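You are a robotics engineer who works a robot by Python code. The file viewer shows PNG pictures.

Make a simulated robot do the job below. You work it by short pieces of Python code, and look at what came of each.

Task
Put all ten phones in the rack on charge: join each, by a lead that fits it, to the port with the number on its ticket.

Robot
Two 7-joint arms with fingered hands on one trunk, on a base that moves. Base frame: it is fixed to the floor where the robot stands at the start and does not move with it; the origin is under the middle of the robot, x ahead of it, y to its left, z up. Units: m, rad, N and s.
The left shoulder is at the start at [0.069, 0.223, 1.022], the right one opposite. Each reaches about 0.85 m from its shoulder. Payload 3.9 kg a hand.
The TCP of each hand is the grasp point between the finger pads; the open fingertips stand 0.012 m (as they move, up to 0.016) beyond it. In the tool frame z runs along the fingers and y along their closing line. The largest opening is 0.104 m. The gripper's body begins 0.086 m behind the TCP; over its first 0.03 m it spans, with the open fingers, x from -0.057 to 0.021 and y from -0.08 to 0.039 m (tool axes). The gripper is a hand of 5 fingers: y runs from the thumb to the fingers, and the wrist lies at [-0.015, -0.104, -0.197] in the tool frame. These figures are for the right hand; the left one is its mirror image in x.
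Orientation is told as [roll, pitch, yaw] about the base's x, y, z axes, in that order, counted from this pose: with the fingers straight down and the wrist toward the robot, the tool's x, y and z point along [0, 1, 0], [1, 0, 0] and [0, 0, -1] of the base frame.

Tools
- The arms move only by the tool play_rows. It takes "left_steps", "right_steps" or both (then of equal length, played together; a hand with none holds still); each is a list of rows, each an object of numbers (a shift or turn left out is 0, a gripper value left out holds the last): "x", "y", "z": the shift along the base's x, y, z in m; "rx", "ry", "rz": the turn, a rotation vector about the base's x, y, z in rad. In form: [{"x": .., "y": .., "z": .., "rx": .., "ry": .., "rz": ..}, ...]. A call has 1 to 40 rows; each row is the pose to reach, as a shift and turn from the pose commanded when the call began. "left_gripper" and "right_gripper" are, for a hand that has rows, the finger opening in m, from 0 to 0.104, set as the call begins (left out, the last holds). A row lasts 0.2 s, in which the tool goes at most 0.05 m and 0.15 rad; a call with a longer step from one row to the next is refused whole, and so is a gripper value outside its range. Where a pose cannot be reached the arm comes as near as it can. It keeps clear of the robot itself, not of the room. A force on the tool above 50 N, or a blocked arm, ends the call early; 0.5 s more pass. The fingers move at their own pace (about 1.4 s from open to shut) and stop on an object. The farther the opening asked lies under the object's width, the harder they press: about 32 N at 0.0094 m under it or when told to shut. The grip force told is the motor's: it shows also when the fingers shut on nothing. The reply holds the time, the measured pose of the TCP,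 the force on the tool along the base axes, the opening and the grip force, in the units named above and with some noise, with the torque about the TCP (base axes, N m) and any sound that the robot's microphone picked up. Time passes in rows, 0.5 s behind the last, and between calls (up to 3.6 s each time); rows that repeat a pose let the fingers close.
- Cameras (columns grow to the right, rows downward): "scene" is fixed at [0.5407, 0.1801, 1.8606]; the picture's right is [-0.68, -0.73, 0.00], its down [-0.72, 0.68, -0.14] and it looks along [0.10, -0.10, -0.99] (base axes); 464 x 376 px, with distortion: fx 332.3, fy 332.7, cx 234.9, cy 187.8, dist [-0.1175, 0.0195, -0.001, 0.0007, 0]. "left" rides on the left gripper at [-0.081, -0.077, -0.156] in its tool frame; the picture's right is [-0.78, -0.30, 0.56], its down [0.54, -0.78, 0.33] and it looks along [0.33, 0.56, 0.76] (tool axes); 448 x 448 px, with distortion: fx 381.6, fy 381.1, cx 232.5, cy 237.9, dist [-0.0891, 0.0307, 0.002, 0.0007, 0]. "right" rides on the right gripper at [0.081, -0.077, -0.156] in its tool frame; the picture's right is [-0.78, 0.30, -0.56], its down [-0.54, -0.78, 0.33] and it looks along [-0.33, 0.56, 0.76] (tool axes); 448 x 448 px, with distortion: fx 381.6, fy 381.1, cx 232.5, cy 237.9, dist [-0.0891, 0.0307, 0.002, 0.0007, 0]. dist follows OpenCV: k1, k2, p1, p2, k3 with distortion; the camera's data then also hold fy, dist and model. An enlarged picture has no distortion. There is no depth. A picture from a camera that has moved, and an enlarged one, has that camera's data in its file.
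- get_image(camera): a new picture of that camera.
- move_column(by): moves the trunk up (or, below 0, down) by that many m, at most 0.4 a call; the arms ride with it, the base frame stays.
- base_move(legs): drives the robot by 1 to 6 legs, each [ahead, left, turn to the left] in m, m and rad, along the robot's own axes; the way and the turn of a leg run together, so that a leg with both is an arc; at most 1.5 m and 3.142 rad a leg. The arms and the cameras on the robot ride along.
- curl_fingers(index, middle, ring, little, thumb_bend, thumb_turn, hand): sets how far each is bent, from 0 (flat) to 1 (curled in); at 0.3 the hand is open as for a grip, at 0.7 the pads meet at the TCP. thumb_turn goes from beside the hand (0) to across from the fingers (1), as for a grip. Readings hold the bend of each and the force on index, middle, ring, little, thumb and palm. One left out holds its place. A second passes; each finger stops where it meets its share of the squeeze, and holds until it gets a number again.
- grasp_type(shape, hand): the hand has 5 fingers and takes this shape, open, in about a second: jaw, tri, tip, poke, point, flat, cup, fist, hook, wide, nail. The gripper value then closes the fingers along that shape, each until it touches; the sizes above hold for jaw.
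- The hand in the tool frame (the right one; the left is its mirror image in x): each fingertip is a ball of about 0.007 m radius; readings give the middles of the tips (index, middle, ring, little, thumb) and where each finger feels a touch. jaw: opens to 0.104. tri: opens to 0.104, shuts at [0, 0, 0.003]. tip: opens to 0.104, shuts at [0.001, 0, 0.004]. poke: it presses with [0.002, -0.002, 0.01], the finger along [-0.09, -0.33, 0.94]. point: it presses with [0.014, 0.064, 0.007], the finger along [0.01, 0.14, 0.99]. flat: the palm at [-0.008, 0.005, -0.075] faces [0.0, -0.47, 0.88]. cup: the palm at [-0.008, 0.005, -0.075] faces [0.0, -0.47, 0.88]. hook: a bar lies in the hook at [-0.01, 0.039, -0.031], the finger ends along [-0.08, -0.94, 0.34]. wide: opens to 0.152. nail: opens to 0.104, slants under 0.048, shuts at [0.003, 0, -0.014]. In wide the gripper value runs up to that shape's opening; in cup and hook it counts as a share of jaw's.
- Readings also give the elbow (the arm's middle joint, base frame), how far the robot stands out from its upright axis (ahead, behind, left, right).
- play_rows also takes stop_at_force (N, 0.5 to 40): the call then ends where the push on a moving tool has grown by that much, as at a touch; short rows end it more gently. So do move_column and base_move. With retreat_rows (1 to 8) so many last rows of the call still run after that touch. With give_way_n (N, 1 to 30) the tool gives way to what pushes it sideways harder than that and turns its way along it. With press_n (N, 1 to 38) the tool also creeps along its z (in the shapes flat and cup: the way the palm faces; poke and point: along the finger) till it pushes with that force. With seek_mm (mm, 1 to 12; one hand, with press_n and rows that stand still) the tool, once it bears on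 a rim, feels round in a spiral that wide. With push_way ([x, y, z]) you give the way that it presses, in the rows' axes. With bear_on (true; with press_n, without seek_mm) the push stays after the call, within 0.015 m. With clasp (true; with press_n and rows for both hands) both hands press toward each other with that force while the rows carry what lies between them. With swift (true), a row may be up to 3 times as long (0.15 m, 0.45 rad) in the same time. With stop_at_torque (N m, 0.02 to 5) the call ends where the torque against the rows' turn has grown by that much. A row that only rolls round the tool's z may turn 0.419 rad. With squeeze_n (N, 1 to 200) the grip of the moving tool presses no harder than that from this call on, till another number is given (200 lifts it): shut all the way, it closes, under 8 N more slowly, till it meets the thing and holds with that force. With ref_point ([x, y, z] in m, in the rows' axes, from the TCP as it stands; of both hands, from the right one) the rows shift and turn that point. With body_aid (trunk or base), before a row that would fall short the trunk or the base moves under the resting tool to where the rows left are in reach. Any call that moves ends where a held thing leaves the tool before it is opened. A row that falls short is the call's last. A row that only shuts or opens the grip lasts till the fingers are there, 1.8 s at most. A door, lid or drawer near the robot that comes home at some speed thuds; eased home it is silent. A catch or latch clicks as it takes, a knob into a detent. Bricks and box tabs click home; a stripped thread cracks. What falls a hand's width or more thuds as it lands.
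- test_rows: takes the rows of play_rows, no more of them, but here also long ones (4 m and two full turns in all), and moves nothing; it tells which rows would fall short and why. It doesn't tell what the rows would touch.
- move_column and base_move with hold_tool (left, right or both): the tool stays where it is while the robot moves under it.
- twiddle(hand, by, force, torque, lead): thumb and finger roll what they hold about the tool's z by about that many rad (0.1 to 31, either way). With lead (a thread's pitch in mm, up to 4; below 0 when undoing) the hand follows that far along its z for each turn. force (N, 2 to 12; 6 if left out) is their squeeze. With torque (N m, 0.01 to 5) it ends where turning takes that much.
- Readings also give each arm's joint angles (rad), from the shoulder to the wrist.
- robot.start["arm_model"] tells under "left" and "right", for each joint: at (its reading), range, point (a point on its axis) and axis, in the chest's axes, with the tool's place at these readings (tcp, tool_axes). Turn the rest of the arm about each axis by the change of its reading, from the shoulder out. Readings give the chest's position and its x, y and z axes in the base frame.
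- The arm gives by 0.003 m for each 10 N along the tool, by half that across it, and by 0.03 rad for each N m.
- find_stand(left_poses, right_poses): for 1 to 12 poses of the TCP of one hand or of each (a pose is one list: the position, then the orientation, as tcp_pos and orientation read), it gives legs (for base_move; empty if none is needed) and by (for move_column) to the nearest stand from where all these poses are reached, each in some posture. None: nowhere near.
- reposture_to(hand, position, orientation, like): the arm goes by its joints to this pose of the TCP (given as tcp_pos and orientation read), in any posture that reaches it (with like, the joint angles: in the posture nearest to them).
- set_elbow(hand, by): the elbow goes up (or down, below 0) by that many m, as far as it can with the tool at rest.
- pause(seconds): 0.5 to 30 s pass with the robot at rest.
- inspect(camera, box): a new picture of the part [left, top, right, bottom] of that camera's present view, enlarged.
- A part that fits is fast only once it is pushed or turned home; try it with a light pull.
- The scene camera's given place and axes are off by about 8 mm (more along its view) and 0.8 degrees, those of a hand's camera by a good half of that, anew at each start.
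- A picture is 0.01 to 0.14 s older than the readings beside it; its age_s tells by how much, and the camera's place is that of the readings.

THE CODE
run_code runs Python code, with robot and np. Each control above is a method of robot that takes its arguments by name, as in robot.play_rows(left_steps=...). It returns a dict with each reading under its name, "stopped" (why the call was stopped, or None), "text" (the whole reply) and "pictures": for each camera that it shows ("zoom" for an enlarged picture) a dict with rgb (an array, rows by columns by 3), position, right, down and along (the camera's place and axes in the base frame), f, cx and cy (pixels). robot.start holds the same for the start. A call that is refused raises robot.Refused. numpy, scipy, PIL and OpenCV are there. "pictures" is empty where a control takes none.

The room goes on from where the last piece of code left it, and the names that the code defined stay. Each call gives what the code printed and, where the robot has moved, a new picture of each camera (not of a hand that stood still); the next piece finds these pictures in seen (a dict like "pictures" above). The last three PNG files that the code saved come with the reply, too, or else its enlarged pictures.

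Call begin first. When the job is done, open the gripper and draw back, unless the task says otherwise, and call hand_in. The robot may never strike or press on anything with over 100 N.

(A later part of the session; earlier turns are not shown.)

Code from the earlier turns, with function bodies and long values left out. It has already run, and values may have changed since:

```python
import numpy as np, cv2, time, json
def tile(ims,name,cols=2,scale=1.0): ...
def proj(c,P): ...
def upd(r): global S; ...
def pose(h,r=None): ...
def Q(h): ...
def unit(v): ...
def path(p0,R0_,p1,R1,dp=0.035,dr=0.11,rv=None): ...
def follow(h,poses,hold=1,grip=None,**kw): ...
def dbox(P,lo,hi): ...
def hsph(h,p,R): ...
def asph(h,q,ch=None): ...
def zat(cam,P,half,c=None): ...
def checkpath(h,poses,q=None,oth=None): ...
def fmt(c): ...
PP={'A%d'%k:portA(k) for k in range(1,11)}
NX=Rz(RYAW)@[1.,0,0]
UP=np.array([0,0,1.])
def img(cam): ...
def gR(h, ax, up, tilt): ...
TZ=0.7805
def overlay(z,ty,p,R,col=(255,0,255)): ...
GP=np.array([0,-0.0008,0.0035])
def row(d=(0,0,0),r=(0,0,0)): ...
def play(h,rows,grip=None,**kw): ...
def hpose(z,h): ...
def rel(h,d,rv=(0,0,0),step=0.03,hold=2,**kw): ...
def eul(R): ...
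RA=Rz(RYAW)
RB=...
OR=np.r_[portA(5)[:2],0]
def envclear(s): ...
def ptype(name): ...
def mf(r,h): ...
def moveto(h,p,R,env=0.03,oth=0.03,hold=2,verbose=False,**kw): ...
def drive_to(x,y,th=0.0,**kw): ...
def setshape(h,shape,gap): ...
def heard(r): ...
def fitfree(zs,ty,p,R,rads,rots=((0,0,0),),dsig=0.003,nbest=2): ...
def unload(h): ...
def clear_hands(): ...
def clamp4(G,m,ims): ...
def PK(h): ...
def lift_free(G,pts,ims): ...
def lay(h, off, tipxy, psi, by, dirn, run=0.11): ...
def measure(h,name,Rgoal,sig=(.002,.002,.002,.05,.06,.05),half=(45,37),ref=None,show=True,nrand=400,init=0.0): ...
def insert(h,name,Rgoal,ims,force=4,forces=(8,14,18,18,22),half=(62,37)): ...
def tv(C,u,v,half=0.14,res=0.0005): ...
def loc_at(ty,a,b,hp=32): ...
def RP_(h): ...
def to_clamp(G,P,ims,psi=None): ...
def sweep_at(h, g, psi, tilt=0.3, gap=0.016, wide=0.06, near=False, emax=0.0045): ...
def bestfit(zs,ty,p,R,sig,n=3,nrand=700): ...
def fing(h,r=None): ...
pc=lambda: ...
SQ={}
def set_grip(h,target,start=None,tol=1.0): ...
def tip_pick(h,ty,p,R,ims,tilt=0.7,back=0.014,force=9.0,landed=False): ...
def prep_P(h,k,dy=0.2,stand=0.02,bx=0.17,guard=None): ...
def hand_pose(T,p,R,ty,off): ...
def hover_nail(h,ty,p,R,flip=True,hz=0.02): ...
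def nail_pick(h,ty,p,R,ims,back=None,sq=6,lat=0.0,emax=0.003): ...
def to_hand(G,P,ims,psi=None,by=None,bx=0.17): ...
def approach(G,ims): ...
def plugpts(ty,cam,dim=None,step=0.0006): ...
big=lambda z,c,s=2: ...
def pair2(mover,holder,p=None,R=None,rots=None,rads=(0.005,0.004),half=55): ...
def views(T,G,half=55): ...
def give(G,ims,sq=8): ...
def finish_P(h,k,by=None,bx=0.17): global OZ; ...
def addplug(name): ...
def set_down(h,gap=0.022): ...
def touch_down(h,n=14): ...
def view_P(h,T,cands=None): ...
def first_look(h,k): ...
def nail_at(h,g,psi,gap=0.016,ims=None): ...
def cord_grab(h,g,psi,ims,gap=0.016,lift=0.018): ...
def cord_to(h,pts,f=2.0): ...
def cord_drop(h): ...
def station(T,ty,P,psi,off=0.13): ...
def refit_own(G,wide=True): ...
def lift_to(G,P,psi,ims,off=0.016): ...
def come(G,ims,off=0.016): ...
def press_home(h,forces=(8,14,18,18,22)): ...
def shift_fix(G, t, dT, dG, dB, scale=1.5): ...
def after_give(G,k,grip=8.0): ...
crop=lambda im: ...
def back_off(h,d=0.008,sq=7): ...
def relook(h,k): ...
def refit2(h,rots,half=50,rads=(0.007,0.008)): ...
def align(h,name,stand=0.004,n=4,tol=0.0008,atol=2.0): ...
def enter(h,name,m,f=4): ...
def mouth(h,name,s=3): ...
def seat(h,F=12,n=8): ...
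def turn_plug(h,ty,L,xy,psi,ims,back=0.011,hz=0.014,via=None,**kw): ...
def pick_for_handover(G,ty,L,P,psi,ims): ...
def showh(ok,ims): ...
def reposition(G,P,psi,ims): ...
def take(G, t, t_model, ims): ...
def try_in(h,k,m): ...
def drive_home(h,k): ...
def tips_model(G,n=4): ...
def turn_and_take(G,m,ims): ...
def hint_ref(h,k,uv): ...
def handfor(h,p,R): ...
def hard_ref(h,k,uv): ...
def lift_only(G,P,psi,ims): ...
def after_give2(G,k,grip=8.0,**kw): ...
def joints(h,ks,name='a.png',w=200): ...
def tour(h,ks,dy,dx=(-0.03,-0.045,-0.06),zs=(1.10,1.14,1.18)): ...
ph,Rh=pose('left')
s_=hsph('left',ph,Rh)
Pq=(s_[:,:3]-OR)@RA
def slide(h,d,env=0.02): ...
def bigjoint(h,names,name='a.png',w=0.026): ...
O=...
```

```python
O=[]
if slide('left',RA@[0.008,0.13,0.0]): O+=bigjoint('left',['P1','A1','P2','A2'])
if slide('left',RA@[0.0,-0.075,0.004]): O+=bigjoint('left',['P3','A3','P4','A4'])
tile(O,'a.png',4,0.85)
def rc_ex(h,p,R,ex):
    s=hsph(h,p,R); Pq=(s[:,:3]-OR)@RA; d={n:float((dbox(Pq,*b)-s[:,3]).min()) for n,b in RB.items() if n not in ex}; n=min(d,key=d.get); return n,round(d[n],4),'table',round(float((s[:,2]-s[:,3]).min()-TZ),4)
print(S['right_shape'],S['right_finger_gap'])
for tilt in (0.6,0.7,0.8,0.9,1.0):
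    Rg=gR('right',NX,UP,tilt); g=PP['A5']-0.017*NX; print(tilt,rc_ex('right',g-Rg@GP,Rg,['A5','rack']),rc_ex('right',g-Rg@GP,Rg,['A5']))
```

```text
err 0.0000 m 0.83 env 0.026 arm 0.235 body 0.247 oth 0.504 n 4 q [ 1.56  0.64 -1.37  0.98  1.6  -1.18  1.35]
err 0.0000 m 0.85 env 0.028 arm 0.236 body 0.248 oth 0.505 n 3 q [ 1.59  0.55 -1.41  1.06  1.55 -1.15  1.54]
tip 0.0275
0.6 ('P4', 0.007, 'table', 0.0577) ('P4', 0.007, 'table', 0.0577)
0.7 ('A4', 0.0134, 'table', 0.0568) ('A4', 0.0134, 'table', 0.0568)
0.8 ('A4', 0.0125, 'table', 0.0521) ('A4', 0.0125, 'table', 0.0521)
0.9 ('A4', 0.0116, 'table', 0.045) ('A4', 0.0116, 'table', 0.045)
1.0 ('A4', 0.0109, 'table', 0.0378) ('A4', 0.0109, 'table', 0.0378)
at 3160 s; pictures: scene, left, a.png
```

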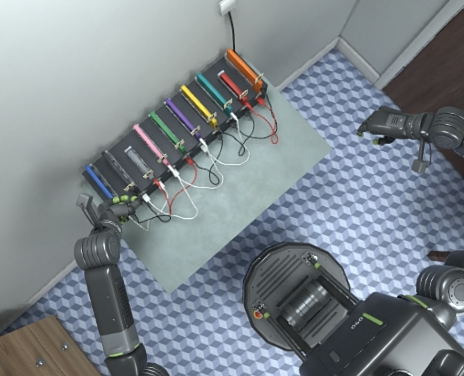

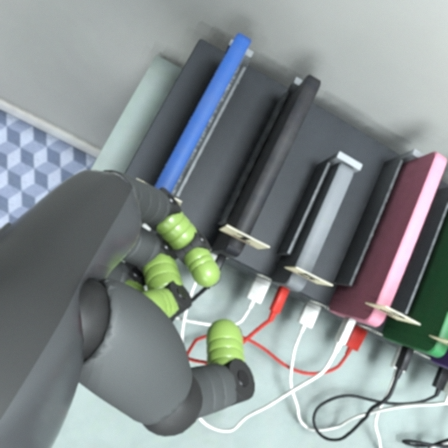

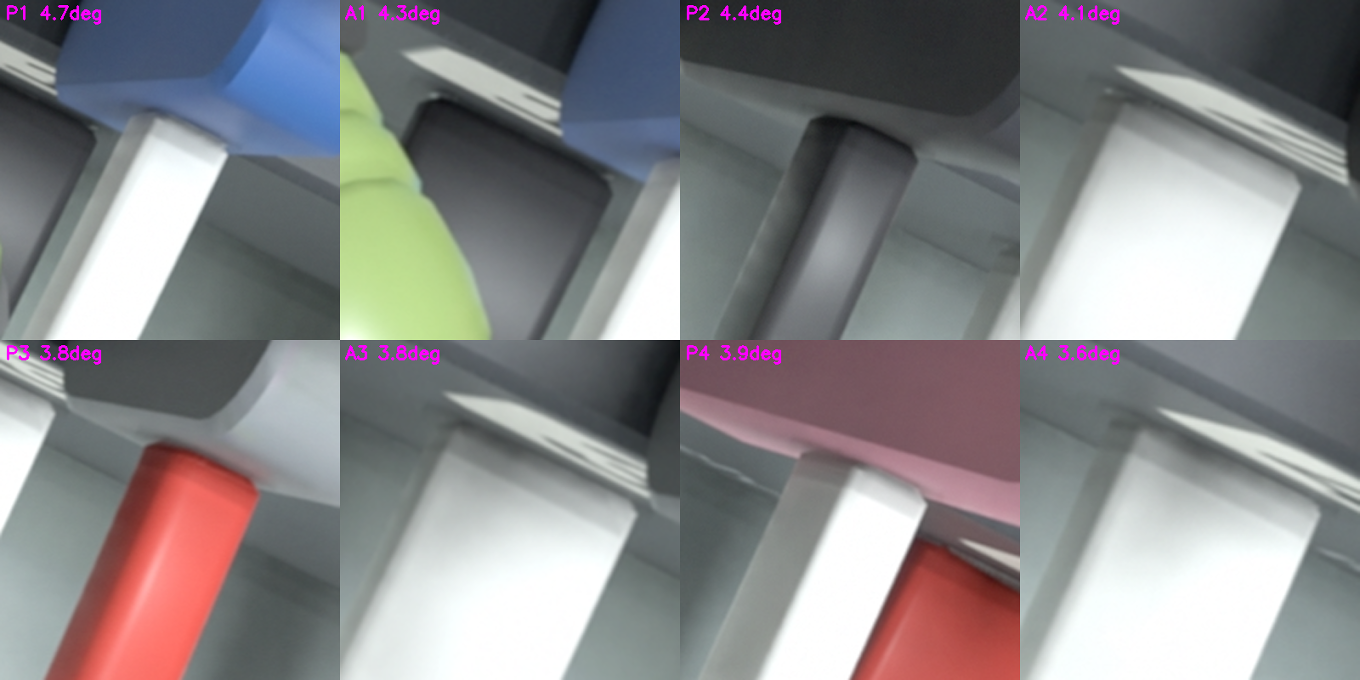

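```python
clear_hands(); drive_to(0.12,0.36)
h='right'; tilt=0.72; Rg=gR(h,NX,UP,tilt); g=PP['A5']-0.017*NX; pg=g-Rg@GP
setshape(h,'tip',0.028)
r=moveto(h,pg-0.11*Rg[:,2],Rg); print(r is not None,Q(h).round(2))
p,R=pose(h); print(fmt(checkpath(h,path(p,R,pg,Rg))))
view_P(h,PP['A5'],cands=([-0.16,0.25,0.10],[-0.17,0.30,0.12],[-0.19,0.37,0.14],[-0.2,0.44,0.16]))
```

```text
parked True [ 1.56  1.78 -1.4   2.11  1.65 -1.01 -0.02] [ 1.6   1.78 -1.43  2.1   1.65 -1.04 -0.03]
base [0.1189, 0.3563, 0.007]
True [ 1.28  0.55 -1.43  1.59  0.39 -1.82  2.78]
err 0.0002 m 0.23 env 0.000 arm 0.135 body 0.174 oth 0.473 n 4 q [ 0.97  0.25 -0.94  1.06 -0.11 -1.52  2.47]
view left [0.639 0.566 0.991] 0.4 (235, 90) err 0.0000 m 0.44 env 0.077 arm 0.181 body 0.217 oth 0.242 n 13 q [ 1.17  0.41 -1.1   0.73  2.1  -1.14 -1.1 ]
at 3177 s; pictures: scene, right, left
```

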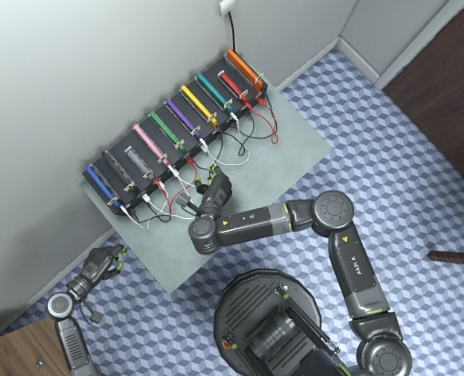

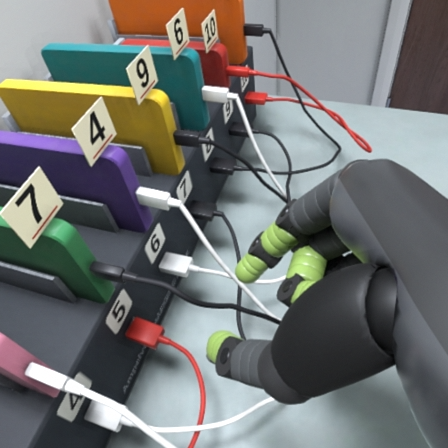

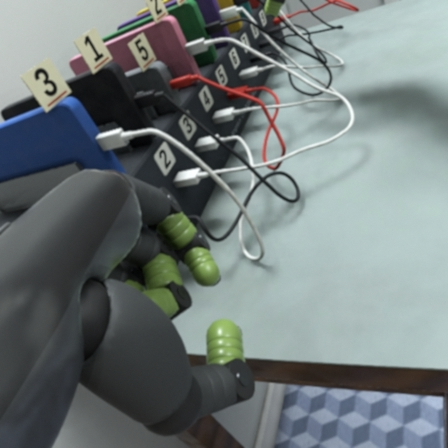

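```python
def tipsview(h,n,half=70):
    z=zat(h,0.5*(PP[n]-0.012*NX)+0.5*(pose(h)[0]+pose(h)[1]@GP),half); return z
r=rel(h,0.075*Rg[:,2],step=0.005,hold=2,stop_at_force=2.0); print(mf(r,h).round(1),r['stopped']); fing(h)
z=tipsview(h,'A5',90); z2=zat('left',PP['A5']+[-0.05,0,0.04],80); tile([z,z2],'a.png',2,1.4)
```

```text
[-0.1 -0.3  0. ] None
   gap 27.5 grip 0.0 idx [-0.3 22.3  3.9] th [  0.7 -21.6   3.5] F 0.1 0.0 touch None [-0.1 -0.3  0. ]
at 3181 s; pictures: scene, right, a.png
```

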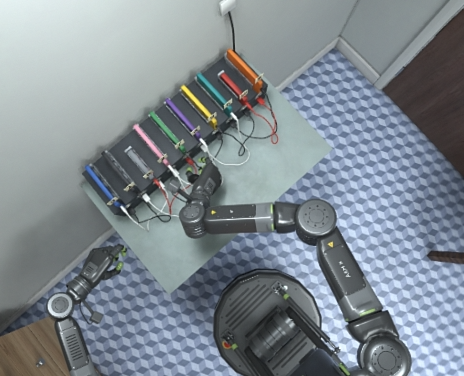

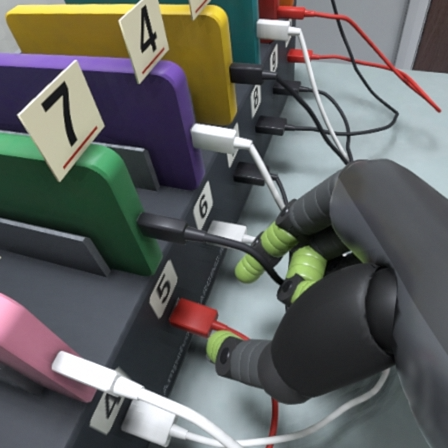

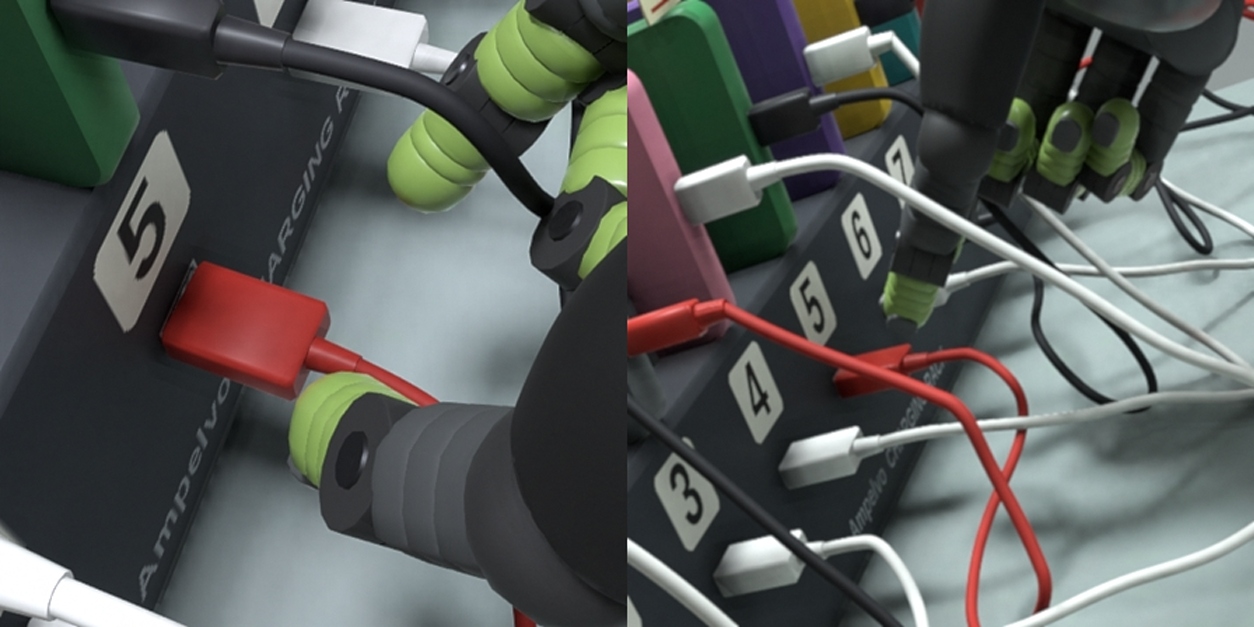

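```python
def see_plug(h,n,ty,p=None,R=None,half=60):
    p=PP[n] if p is None else p; R=RA if R is None else R
    za=zat(h,0.7*(p-0.012*NX)+0.3*(pose(h)[0]+pose(h)[1]@GP),half); ph,Rh=hpose(za,h)
    ps,R2,sc=fitfree([za],ty,p,R,[0.008],[(0,0,0),(0,0,-0.07)],nbest=2)
    print('fit %.2f'%sc,'shift',(RA.T@(ps[0]-p)*1e3).round(1),eul(RA.T@R2),'tips',(RA.T@(ph+Rh@GP-ps[0])*1e3).round(1))
    return ps[0],R2,za,ph,Rh
pa,Ra,za,ph,Rh=see_plug(h,'A5','A')
zb=zat('left',PP['A5']+[-0.025,0,0.012],37); psb,Rb,scb=fitfree([zb],'A',PP['A5'],RA,[0.008],[(0,0,-0.05)],nbest=1); print(scb,(RA.T@(psb[0]-PP['A5'])*1e3).round(1))
def circ(z,im,h):
    ph,Rh=pose(h)
    for t in np.array(S[h+'_fingertips'])[[0,4]]:
        q=ph+Rh@t; u=proj(z,q); cv2.circle(im,(int(u[0]),int(u[1])),int(0.007*z['f']/((q-z['position'])@z['along'])),(255,0,0),1)
    return im
tile([circ(za,overlay(za,'A',pa,Ra),h),circ(zb,overlay(zb,'A',psb[0],Rb),h)],'a.png',2,1.4)
```

```text
fit 0.46 shift [-0.5 -0.1  0.7] [ 4.  -1.6 -2.5] tips [-40.2   0.3  26.9]
0.4066527204972952 [-4.8 -3.4 -1.8]
at 3181 s; pictures: a.png
```

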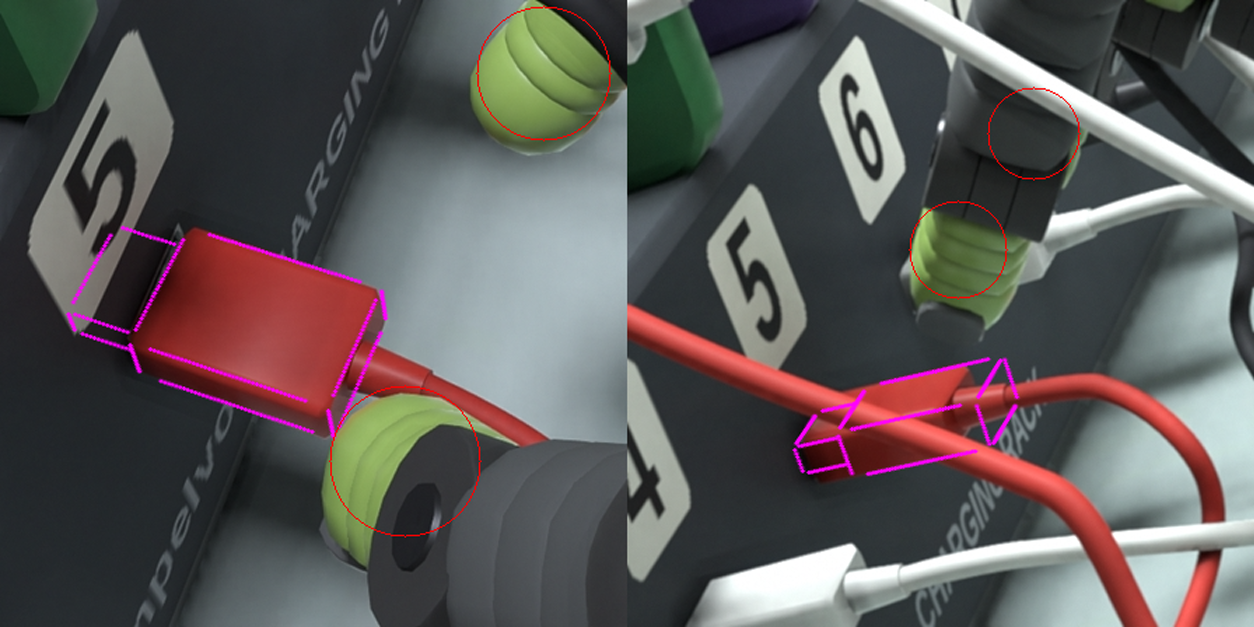

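```python
ph,Rh=pose(h); d=pa-0.017*NX-(ph+Rh@GP); print((d*1e3).round(1))
r=rel(h,d,step=0.003,hold=3,stop_at_force=2.0); print(mf(r,h).round(1),r['stopped']); fing(h)
pa2,Ra2,za,ph,Rh=see_plug(h,'A5','A',pa,Ra)
zb=zat('left',PP['A5']+[-0.025,0,0.025],50)
tile([circ(za,overlay(za,'A',pa2,Ra2),h),circ(zb,zb['rgb'].copy(),h)],'a.png',2,1.4)
```

```text
[ 22.7   0.3 -26.4]
[-0.  -0.3  0.1] None
   gap 27.5 grip 0.0 idx [-0.3 22.3  3.9] th [  0.7 -21.6   3.5] F 0.0 0.1 touch None [-0.  -0.3  0.1]
fit 0.46 shift [ 1.3 -0.4 -0.4] [-3.5 -3.  -4. ] tips [-17.6   2.1   0.4]
at 3184 s; pictures: scene, right, a.png
```

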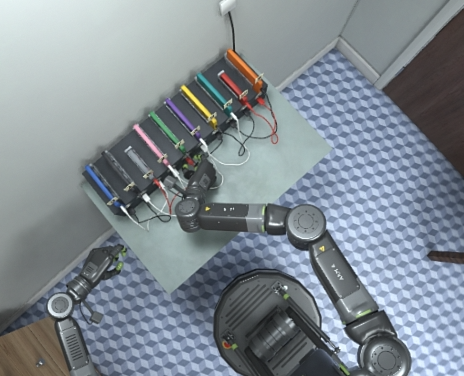

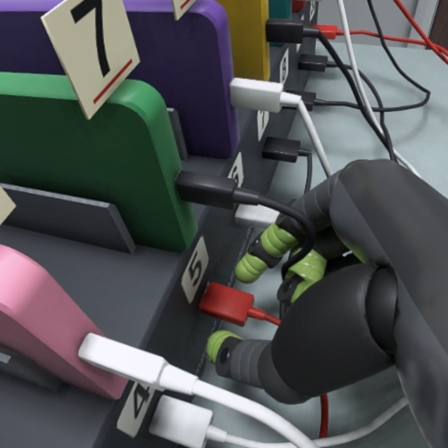

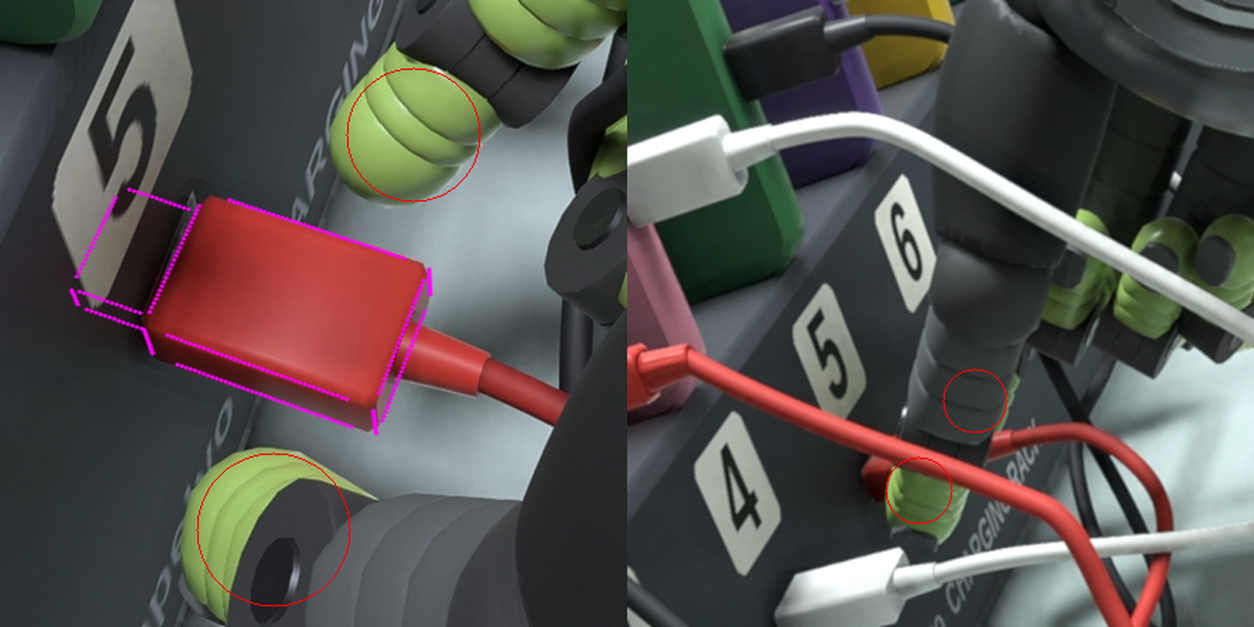

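```python
r=play(h,[row()]*7,grip=0.0,squeeze_n=6); SQ[h]=6; fing(h)
for k in range(3):
    f=mf(S,h); fy=f@RA[:,1]
    if abs(fy)<0.7: break
    play(h,[row(RA[:,1]*np.clip(fy*0.0003,-0.001,0.001))]*4); fing(h)
r=play(h,[row()]*4,grip=0.0,squeeze_n=18); SQ[h]=18; fing(h)
z0=zat(h,PP['A5']-0.008*NX,45); tile([z0],'a.png',1,1.3)
```

```text
gap 9.4 grip 6.2 idx [ 0.9 12.8  4.2] th [  0.1 -14.6   3.3] F 7.4 6.4 touch (array([0.8, 7.4, 4.7]), array([ 0.4, -9.5,  2.8])) [-1.  -0.6  0.2]
   gap 7.8 grip 18.2 idx [ 0.9 10.7  4.6] th [  0.1 -14.2   3.3] F 18.0 16.7 touch (array([0.3, 7.4, 4.6]), array([-0.3, -8.6,  3.4])) [-2.1 -1.1  0.3]
at 3187 s; pictures: scene, right, a.png
```

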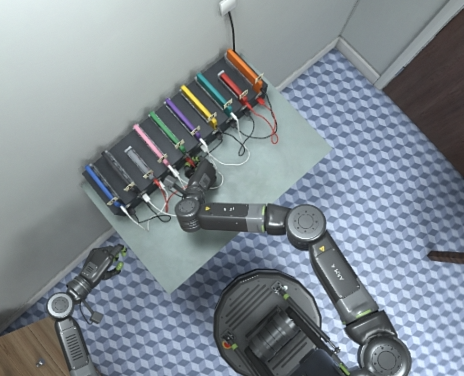

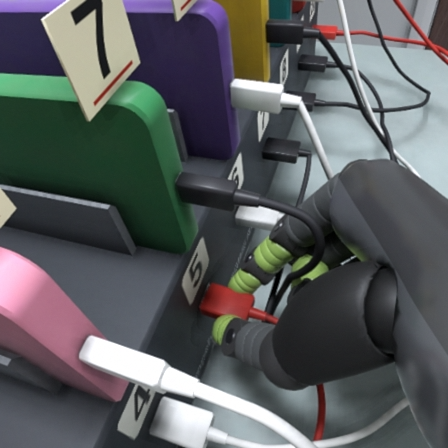

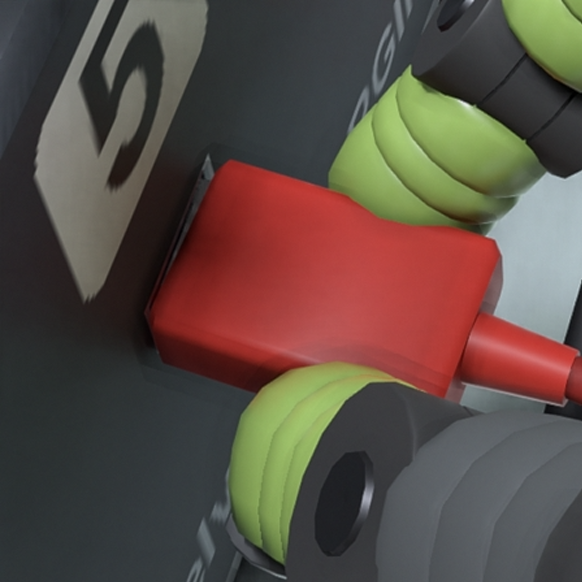

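```python
O=[z0['rgb']]
for F_,dy in ((8,-0.001),(12,0),(15,0)):
    r=play(h,[row(RA[:,1]*dy)]*10,press_n=F_,push_way=[float(v) for v in NX])
    print('press',F_,(RA.T@(pose(h)[0]-OR)*1e3).round(1),mf(r,h).round(1),heard(r),r['stopped']); fing(h)
    O.append(zat(h,PP['A5']-0.008*NX,45)['rgb'])
    if r['stopped'] or heard(r): break
tile(O,'a.png',2,1.1)
```

```text
press 8 [-17.4  -1.5 833.6] [-6.5 -1.1  0.4] [] None
   gap 7.8 grip 17.9 idx [ 0.9 10.7  4.6] th [ -2.2 -12.8   2.5] F 18.7 17.4 touch (array([0.8, 8.2, 4.2]), array([-1.7, -8.8,  3.4])) [-6.5 -1.1  0.4]
press 12 [-17.4  -1.3 834.2] [-10.5  -1.8   1.2] [] None
   gap 7.8 grip 17.6 idx [ 0.9 10.7  4.6] th [ -2.3 -12.4   2.8] F 19.5 17.9 touch (array([0.5, 7.4, 4.7]), array([-2.3, -8. ,  3. ])) [-10.5  -1.8   1.2]
press 15 [-15.5  -2.3 834. ] [-13.7  -1.6   1.5] [] None
   gap 7.7 grip 18.6 idx [ 0.9 10.7  4.6] th [ -3.4 -13.7   3.3] F 19.6 18.6 touch (array([-0.7,  7.1,  4.2]), array([-2.8, -8.6,  2.8])) [-13.7  -1.6   1.5]
at 3195 s; pictures: scene, right, a.png
```

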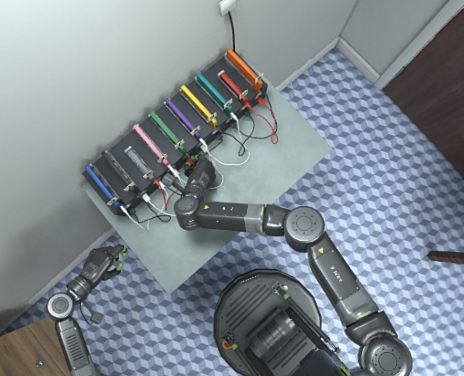

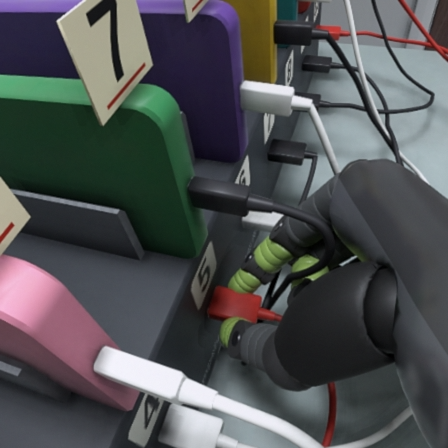

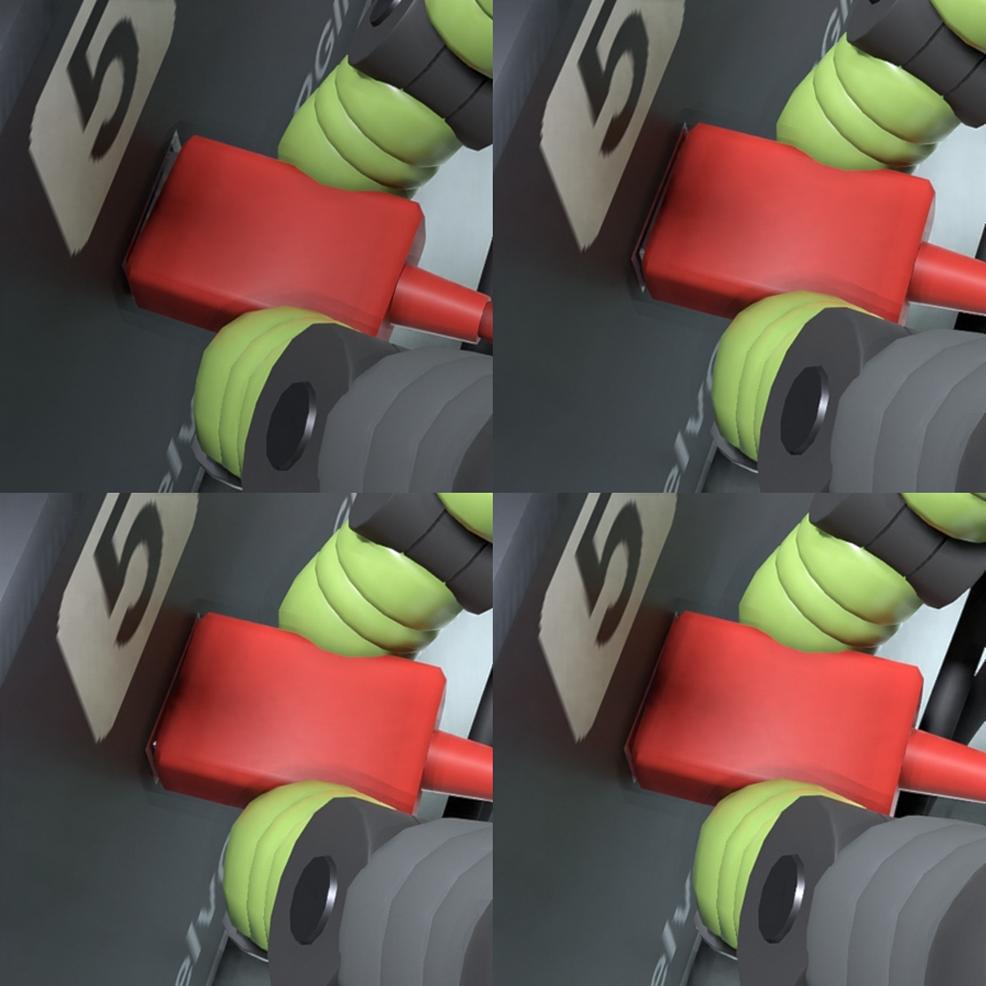

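```python
r=play(h,[row()]*3,grip=0.0,squeeze_n=22); SQ[h]=22; fing(h)
O=[]
for F_,dy in ((18,0.0008),(20,0)):
    r=play(h,[row(RA[:,1]*dy)]*10,press_n=F_,push_way=[float(v) for v in NX])
    print('press',F_,(RA.T@(pose(h)[0]-OR)*1e3).round(1),mf(r,h).round(1),heard(r),r['stopped']); fing(h)
    O.append(zat(h,PP['A5']-0.008*NX,45)['rgb'])
    if r['stopped'] or heard(r): break
tile(O,'a.png',2,1.3)
```

```text
gap 6.8 grip 22.0 idx [ 1.1 11.6  4.4] th [ -4.1 -13.    1.8] F 22.9 22.1 touch (array([1.4, 7.9, 5.3]), array([-4.1, -7.7,  2.2])) [-14.1  -1.5   2. ]
press 18 [-11.7  -1.6 834.8] [-15.5  -1.6   2.4] [] None
   gap 6.4 grip 22.5 idx [ 1.  11.9  5.7] th [ -6.  -12.3   2.4] F 23.7 23.1 touch (array([0.8, 8.3, 5.2]), array([-5.6, -8.6,  2.1])) [-15.5  -1.6   2.4]
press 20 [-10.8  -0.9 834.2] [-18.9  -1.5   3.2] [] None
   gap 6.6 grip 22.3 idx [ 1.  11.9  5.7] th [ -6.  -12.3   2.4] F 28.9 23.0 touch (array([1.1, 8.9, 6.8]), array([-5.8, -8. ,  2.1])) [-18.9  -1.5   3.2]
at 3200 s; pictures: scene, right, a.png
```

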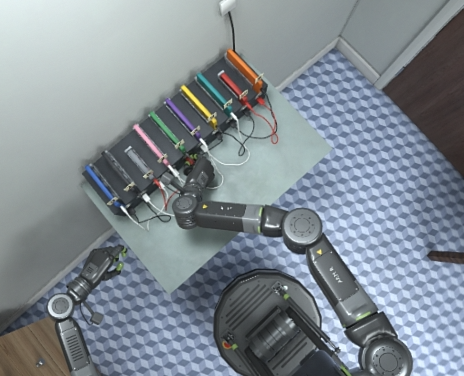

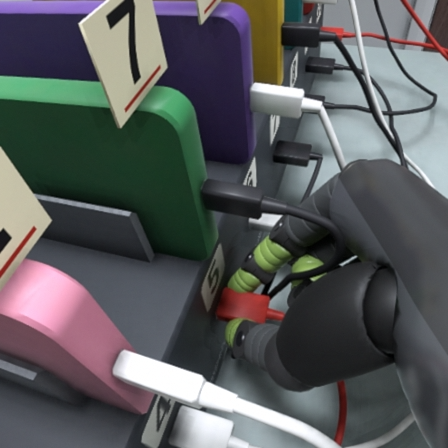

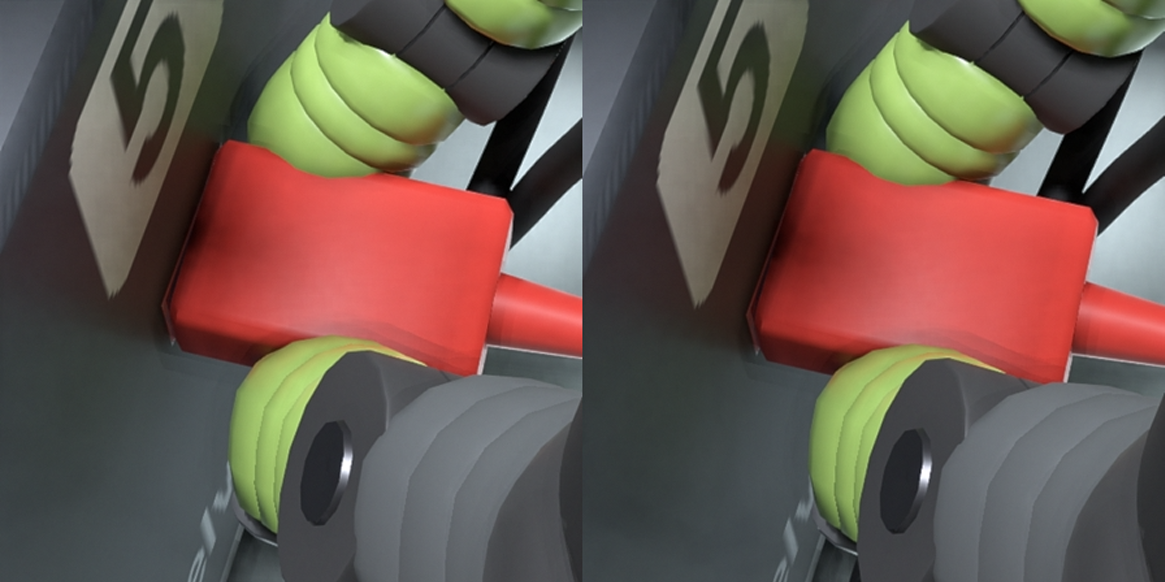

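```python
f=unload(h); print(f.round(1)); 
r=play(h,[row()]*3,grip=0.0,squeeze_n=16); SQ[h]=16; fing(h)
O=[zat(h,PP['A5']-0.008*NX,45)['rgb']]
for k in range(8):
    f=mf(S,h)
    if f@NX>3.0: break
    play(h,[row(-NX*0.0005+[0,0,np.clip(f[2]*0.0002,-0.0005,0.0005)])]*4); print((RA.T@(pose(h)[0]-OR)*1e3).round(1),mf(S,h).round(1),heard(S))
O.append(zat(h,PP['A5']-0.008*NX,45)['rgb']); tile(O,'a.png',2,1.3)
```

```text
[-1.3 -1.4  1.8]
   gap 6.5 grip 16.1 idx [ 1.1 11.4  4.8] th [ -4.9 -12.9   3.4] F 19.5 18.0 touch (array([0.9, 7.8, 5.2]), array([-2.9, -7.2,  1.7])) [-0.4 -1.8  1.8]
[-13.4   0.3 834.7] [-0.2 -2.   1.2] []
[-14.4   0.2 834.5] [ 0.6 -2.9  0.7] []
[-14.5   0.1 834.4] [ 1.1 -1.9  1. ] []
[-14.3  -0.  834.3] [ 3.5 -1.2 -0.2] []
at 3208 s; pictures: scene, right, a.png
```

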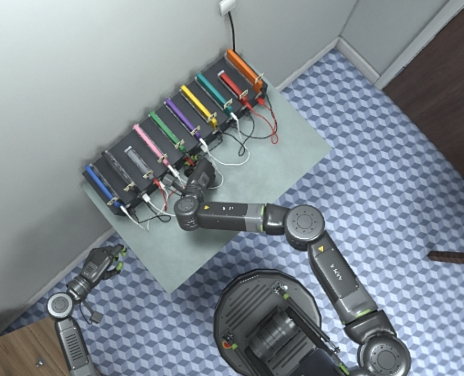

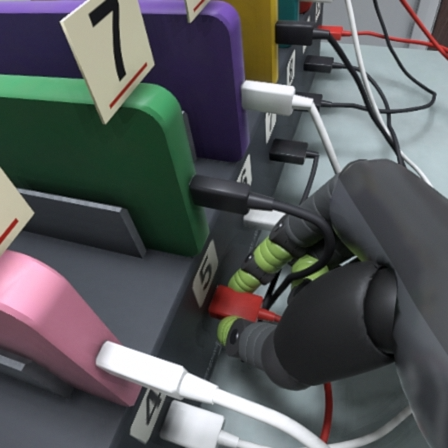

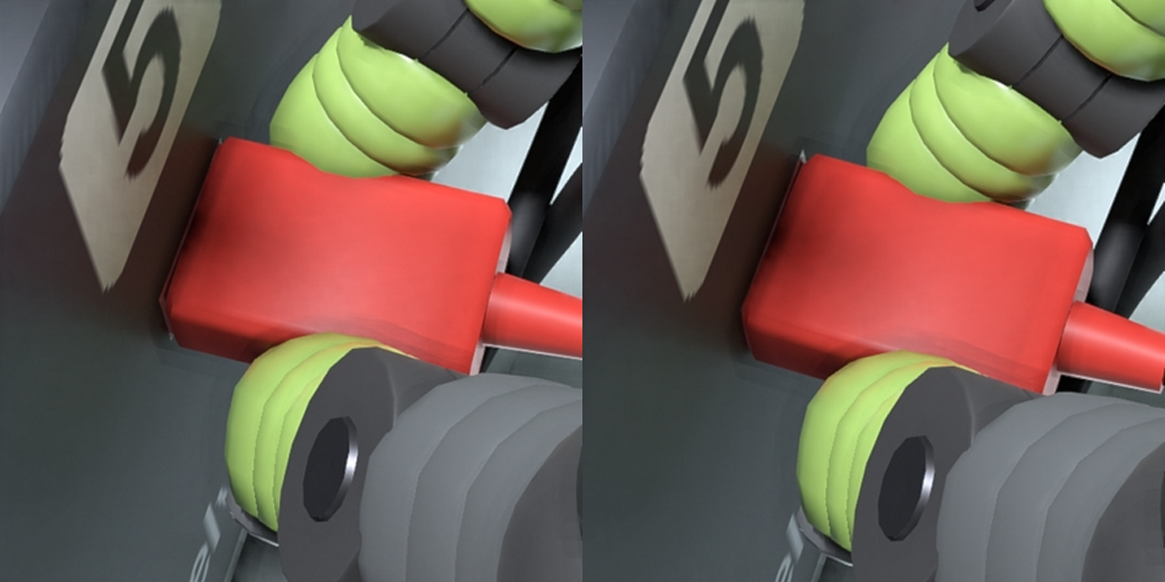

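```python
r=seat(h,12,10); fing(h); O=[zat(h,PP['A5']-0.008*NX,45)['rgb']]
f=unload(h); print(f.round(1))
play(h,[row()]*6,grip=0.028); fing(h); O.append(zat(h,PP['A5']-0.008*NX,45)['rgb']); tile(O,'a.png',2,1.3)
```

```text
seat [-10.8  -0.  834.8] [-9.6 -1.8  0.8] []
   gap 6.0 grip 16.5 idx [ 1.1 11.4  4.8] th [ -4.4 -13.1   2. ] F 18.7 16.9 touch (array([0.3, 8.5, 5. ]), array([-4.6, -8.1,  2. ])) [-9.6 -1.8  0.8]
[-1.1 -2.1 -0.6]
   gap 28.4 grip 0.2 idx [ 0.2 20.9  4.4] th [ -0.6 -22.1   3. ] F 0.0 0.0 touch None [-0.6 -0.5 -0.6]
at 3215 s; pictures: scene, right, a.png
```

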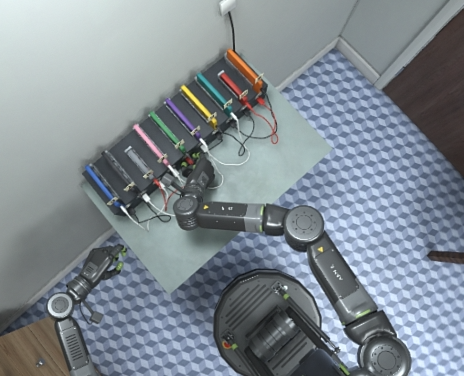

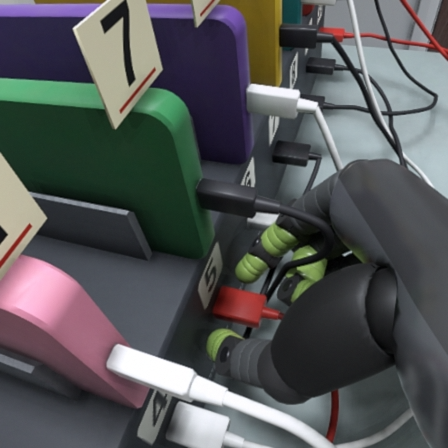

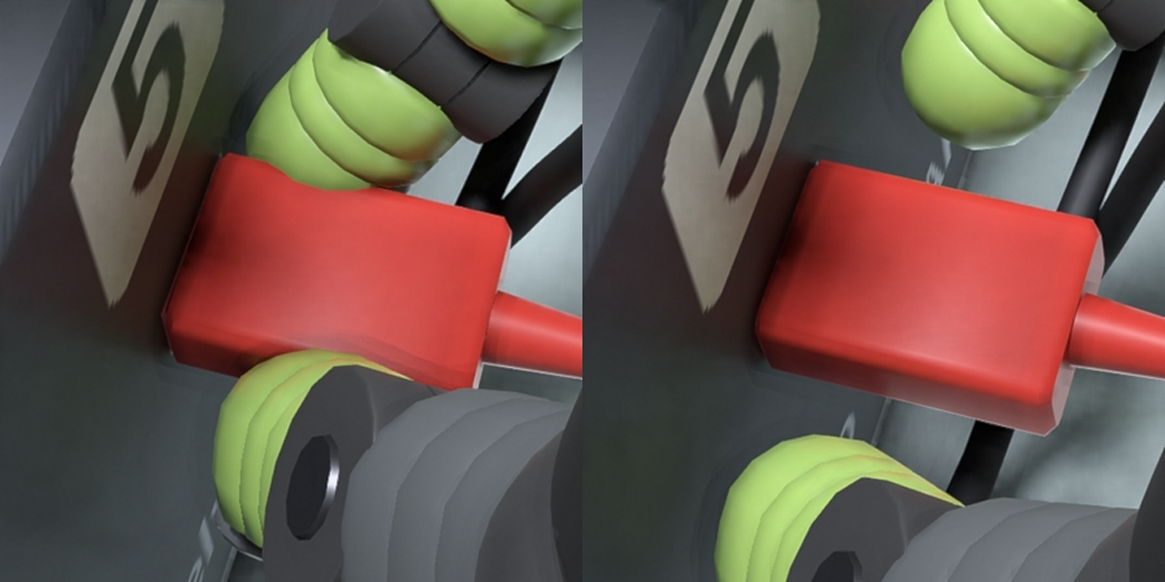

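```python
Rh=pose(h)[1]; O=[]
for k in range(3):
    r=rel(h,-0.035*Rh[:,2],step=0.004,hold=1,stop_at_force=1.5); print(mf(r,h).round(1),r['stopped'],heard(r)); O.append(img(h)['rgb'])
    if r['stopped']: break
tile(O,'a.png',3,1)
```

```text
[ 0.7  0.1 -0.1] None []
[ 0.5 -0.2 -0.2] None []
[0.6 0.7 0.5] None []
at 3221 s; pictures: scene, right, a.png
```

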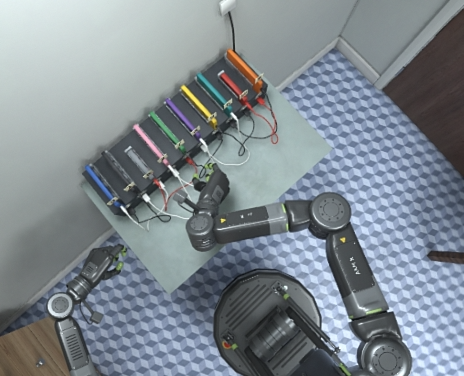

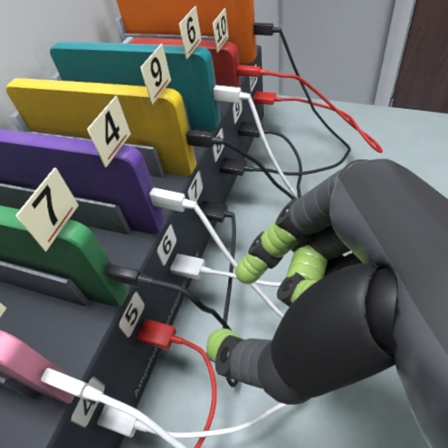

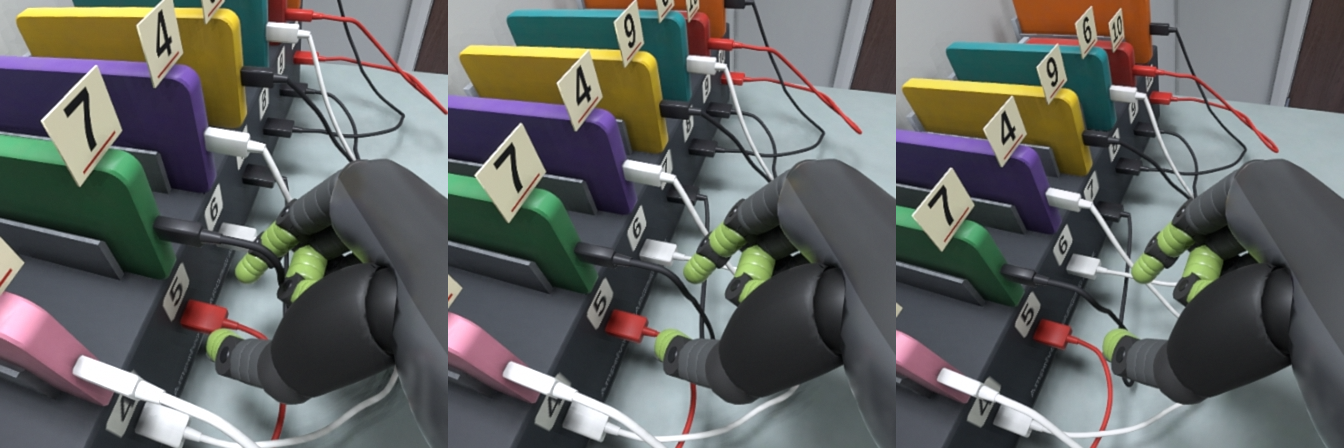

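```python
print(ptype('P6'),[ (k,ptype('P%d'%k)) for k in range(1,11)])
tilt=0.72; Rg=gR(h,NX,UP,tilt); g=PP['P6']-0.0145*NX; pg=g-Rg@GP
print(rc_ex(h,pg,Rg,['P6']))
setshape(h,'tip',0.022)
p,R=pose(h); p1=pg-0.05*Rg[:,2]; ps=path(p,R,p+[0,0,0.045],R)+path(p+[0,0,0.045],R,p1,Rg); c=checkpath(h,ps); print(fmt(c))
if c['err']<0.003 and c['env']>0.012:
    follow(h,ps,hold=3,stop_at_force=2.0)
    view_P(h,PP['P6'])
    ty6=ptype('P6')+'v'
    pa,Ra,za,ph,Rh=see_plug(h,'P6',ty6); zb=zat('left',PP['P6']+[-0.02,0,0.01],37)
    tile([circ(za,overlay(za,ty6,pa,Ra),h),circ(zb,overlay(zb,ty6,pa,Ra),h)],'a.png',2,1.4)
```

```text
C [(1, 'C'), (2, 'M'), (3, 'B'), (4, 'C'), (5, 'M'), (6, 'C'), (7, 'M'), (8, 'C'), (9, 'B'), (10, 'M')]
('phones', 0.0164, 'table', 0.1372)
err 0.0001 m 0.13 env 0.044 arm 0.212 body 0.237 oth 0.244 n 4 q [ 1.25  0.61 -1.23  1.49  0.32 -1.74  2.54]
view left [0.661 0.435 1.031] 0.75 (375, 300) err 0.0000 m 0.45 env 0.046 arm 0.173 body 0.175 oth 0.121 n 8 q [ 1.18  0.05 -0.61  0.63  2.12 -1.05 -1.64]
fit 0.56 shift [-0.9  0.8  2.1] [-0.7 -2.3  0.3] tips [-47.7  -0.4  32.8]
at 3231 s; pictures: scene, right, left, a.png
```

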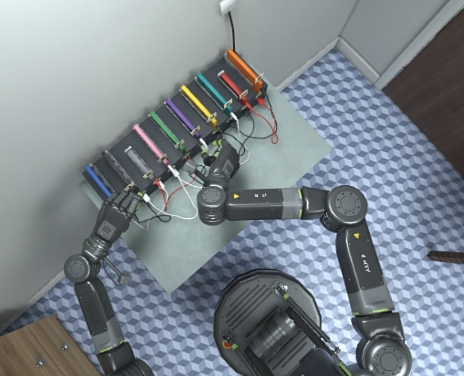

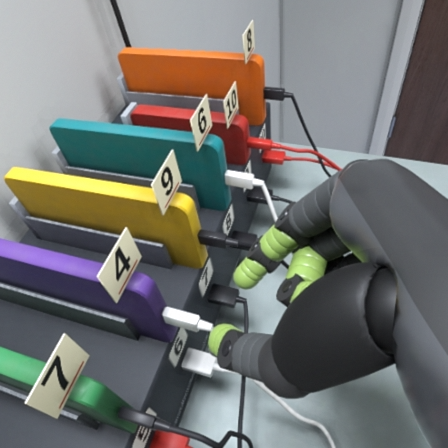

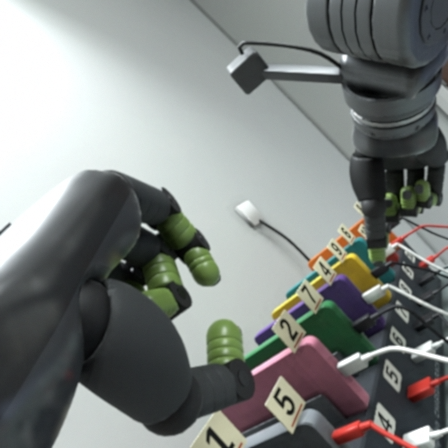

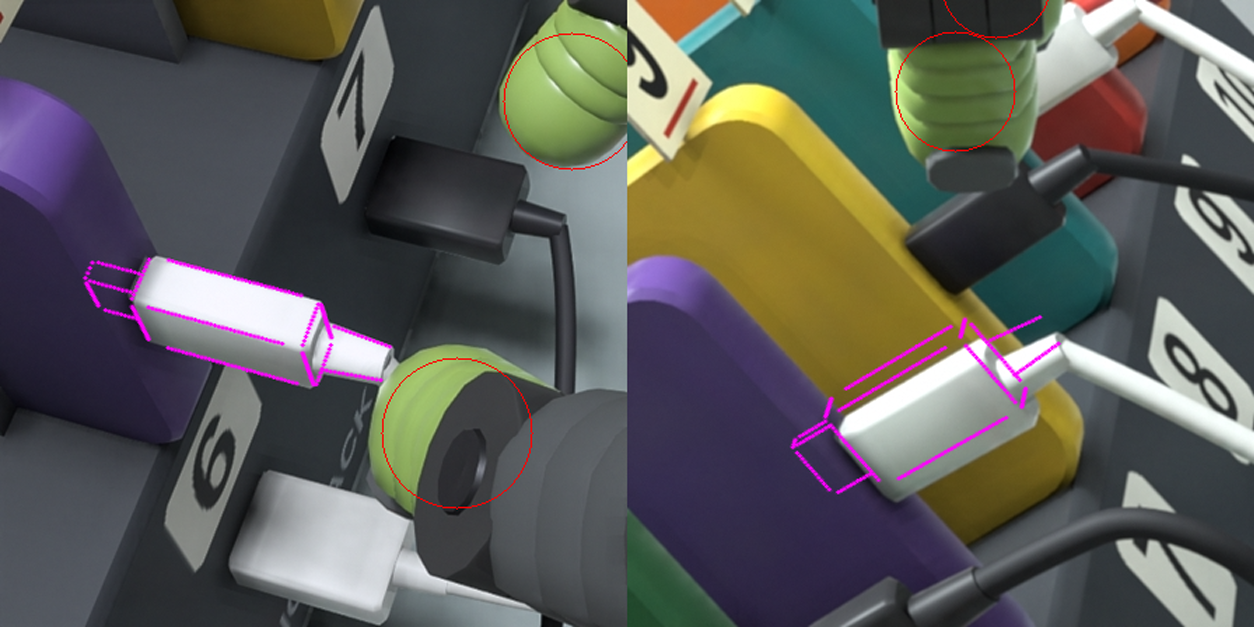

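```python
ph,Rh=pose(h); d=pa+[0,0,-0.001]-0.015*NX-(ph+Rh@GP); print((d*1e3).round(1))
r=rel(h,d,step=0.004,hold=3,stop_at_force=2.0); print(mf(r,h).round(1),r['stopped']); fing(h)
pa2,Ra2,za,ph,Rh=see_plug(h,'P6',ty6,pa,Ra); zb=zat('left',PP['P6']+[-0.015,0,0.005],37)
tile([circ(za,overlay(za,ty6,pa2,Ra2),h),circ(zb,overlay(zb,ty6,pa2,Ra2),h)],'a.png',2,1.4)
```

```text
[ 32.9  -1.1 -34. ]
[-0.1 -0.3 -0.2] None
   gap 22.8 grip 0.0 idx [-0.1 18.2  3.4] th [  0.3 -18.4   3.5] F 0.0 0.1 touch None [-0.1 -0.3 -0.2]
fit 0.57 shift [0.3 1.  1.5] [-1.8 -5.1  1.4] tips [-14.4  -3.2  -0.8]
at 3234 s; pictures: scene, right, a.png
```

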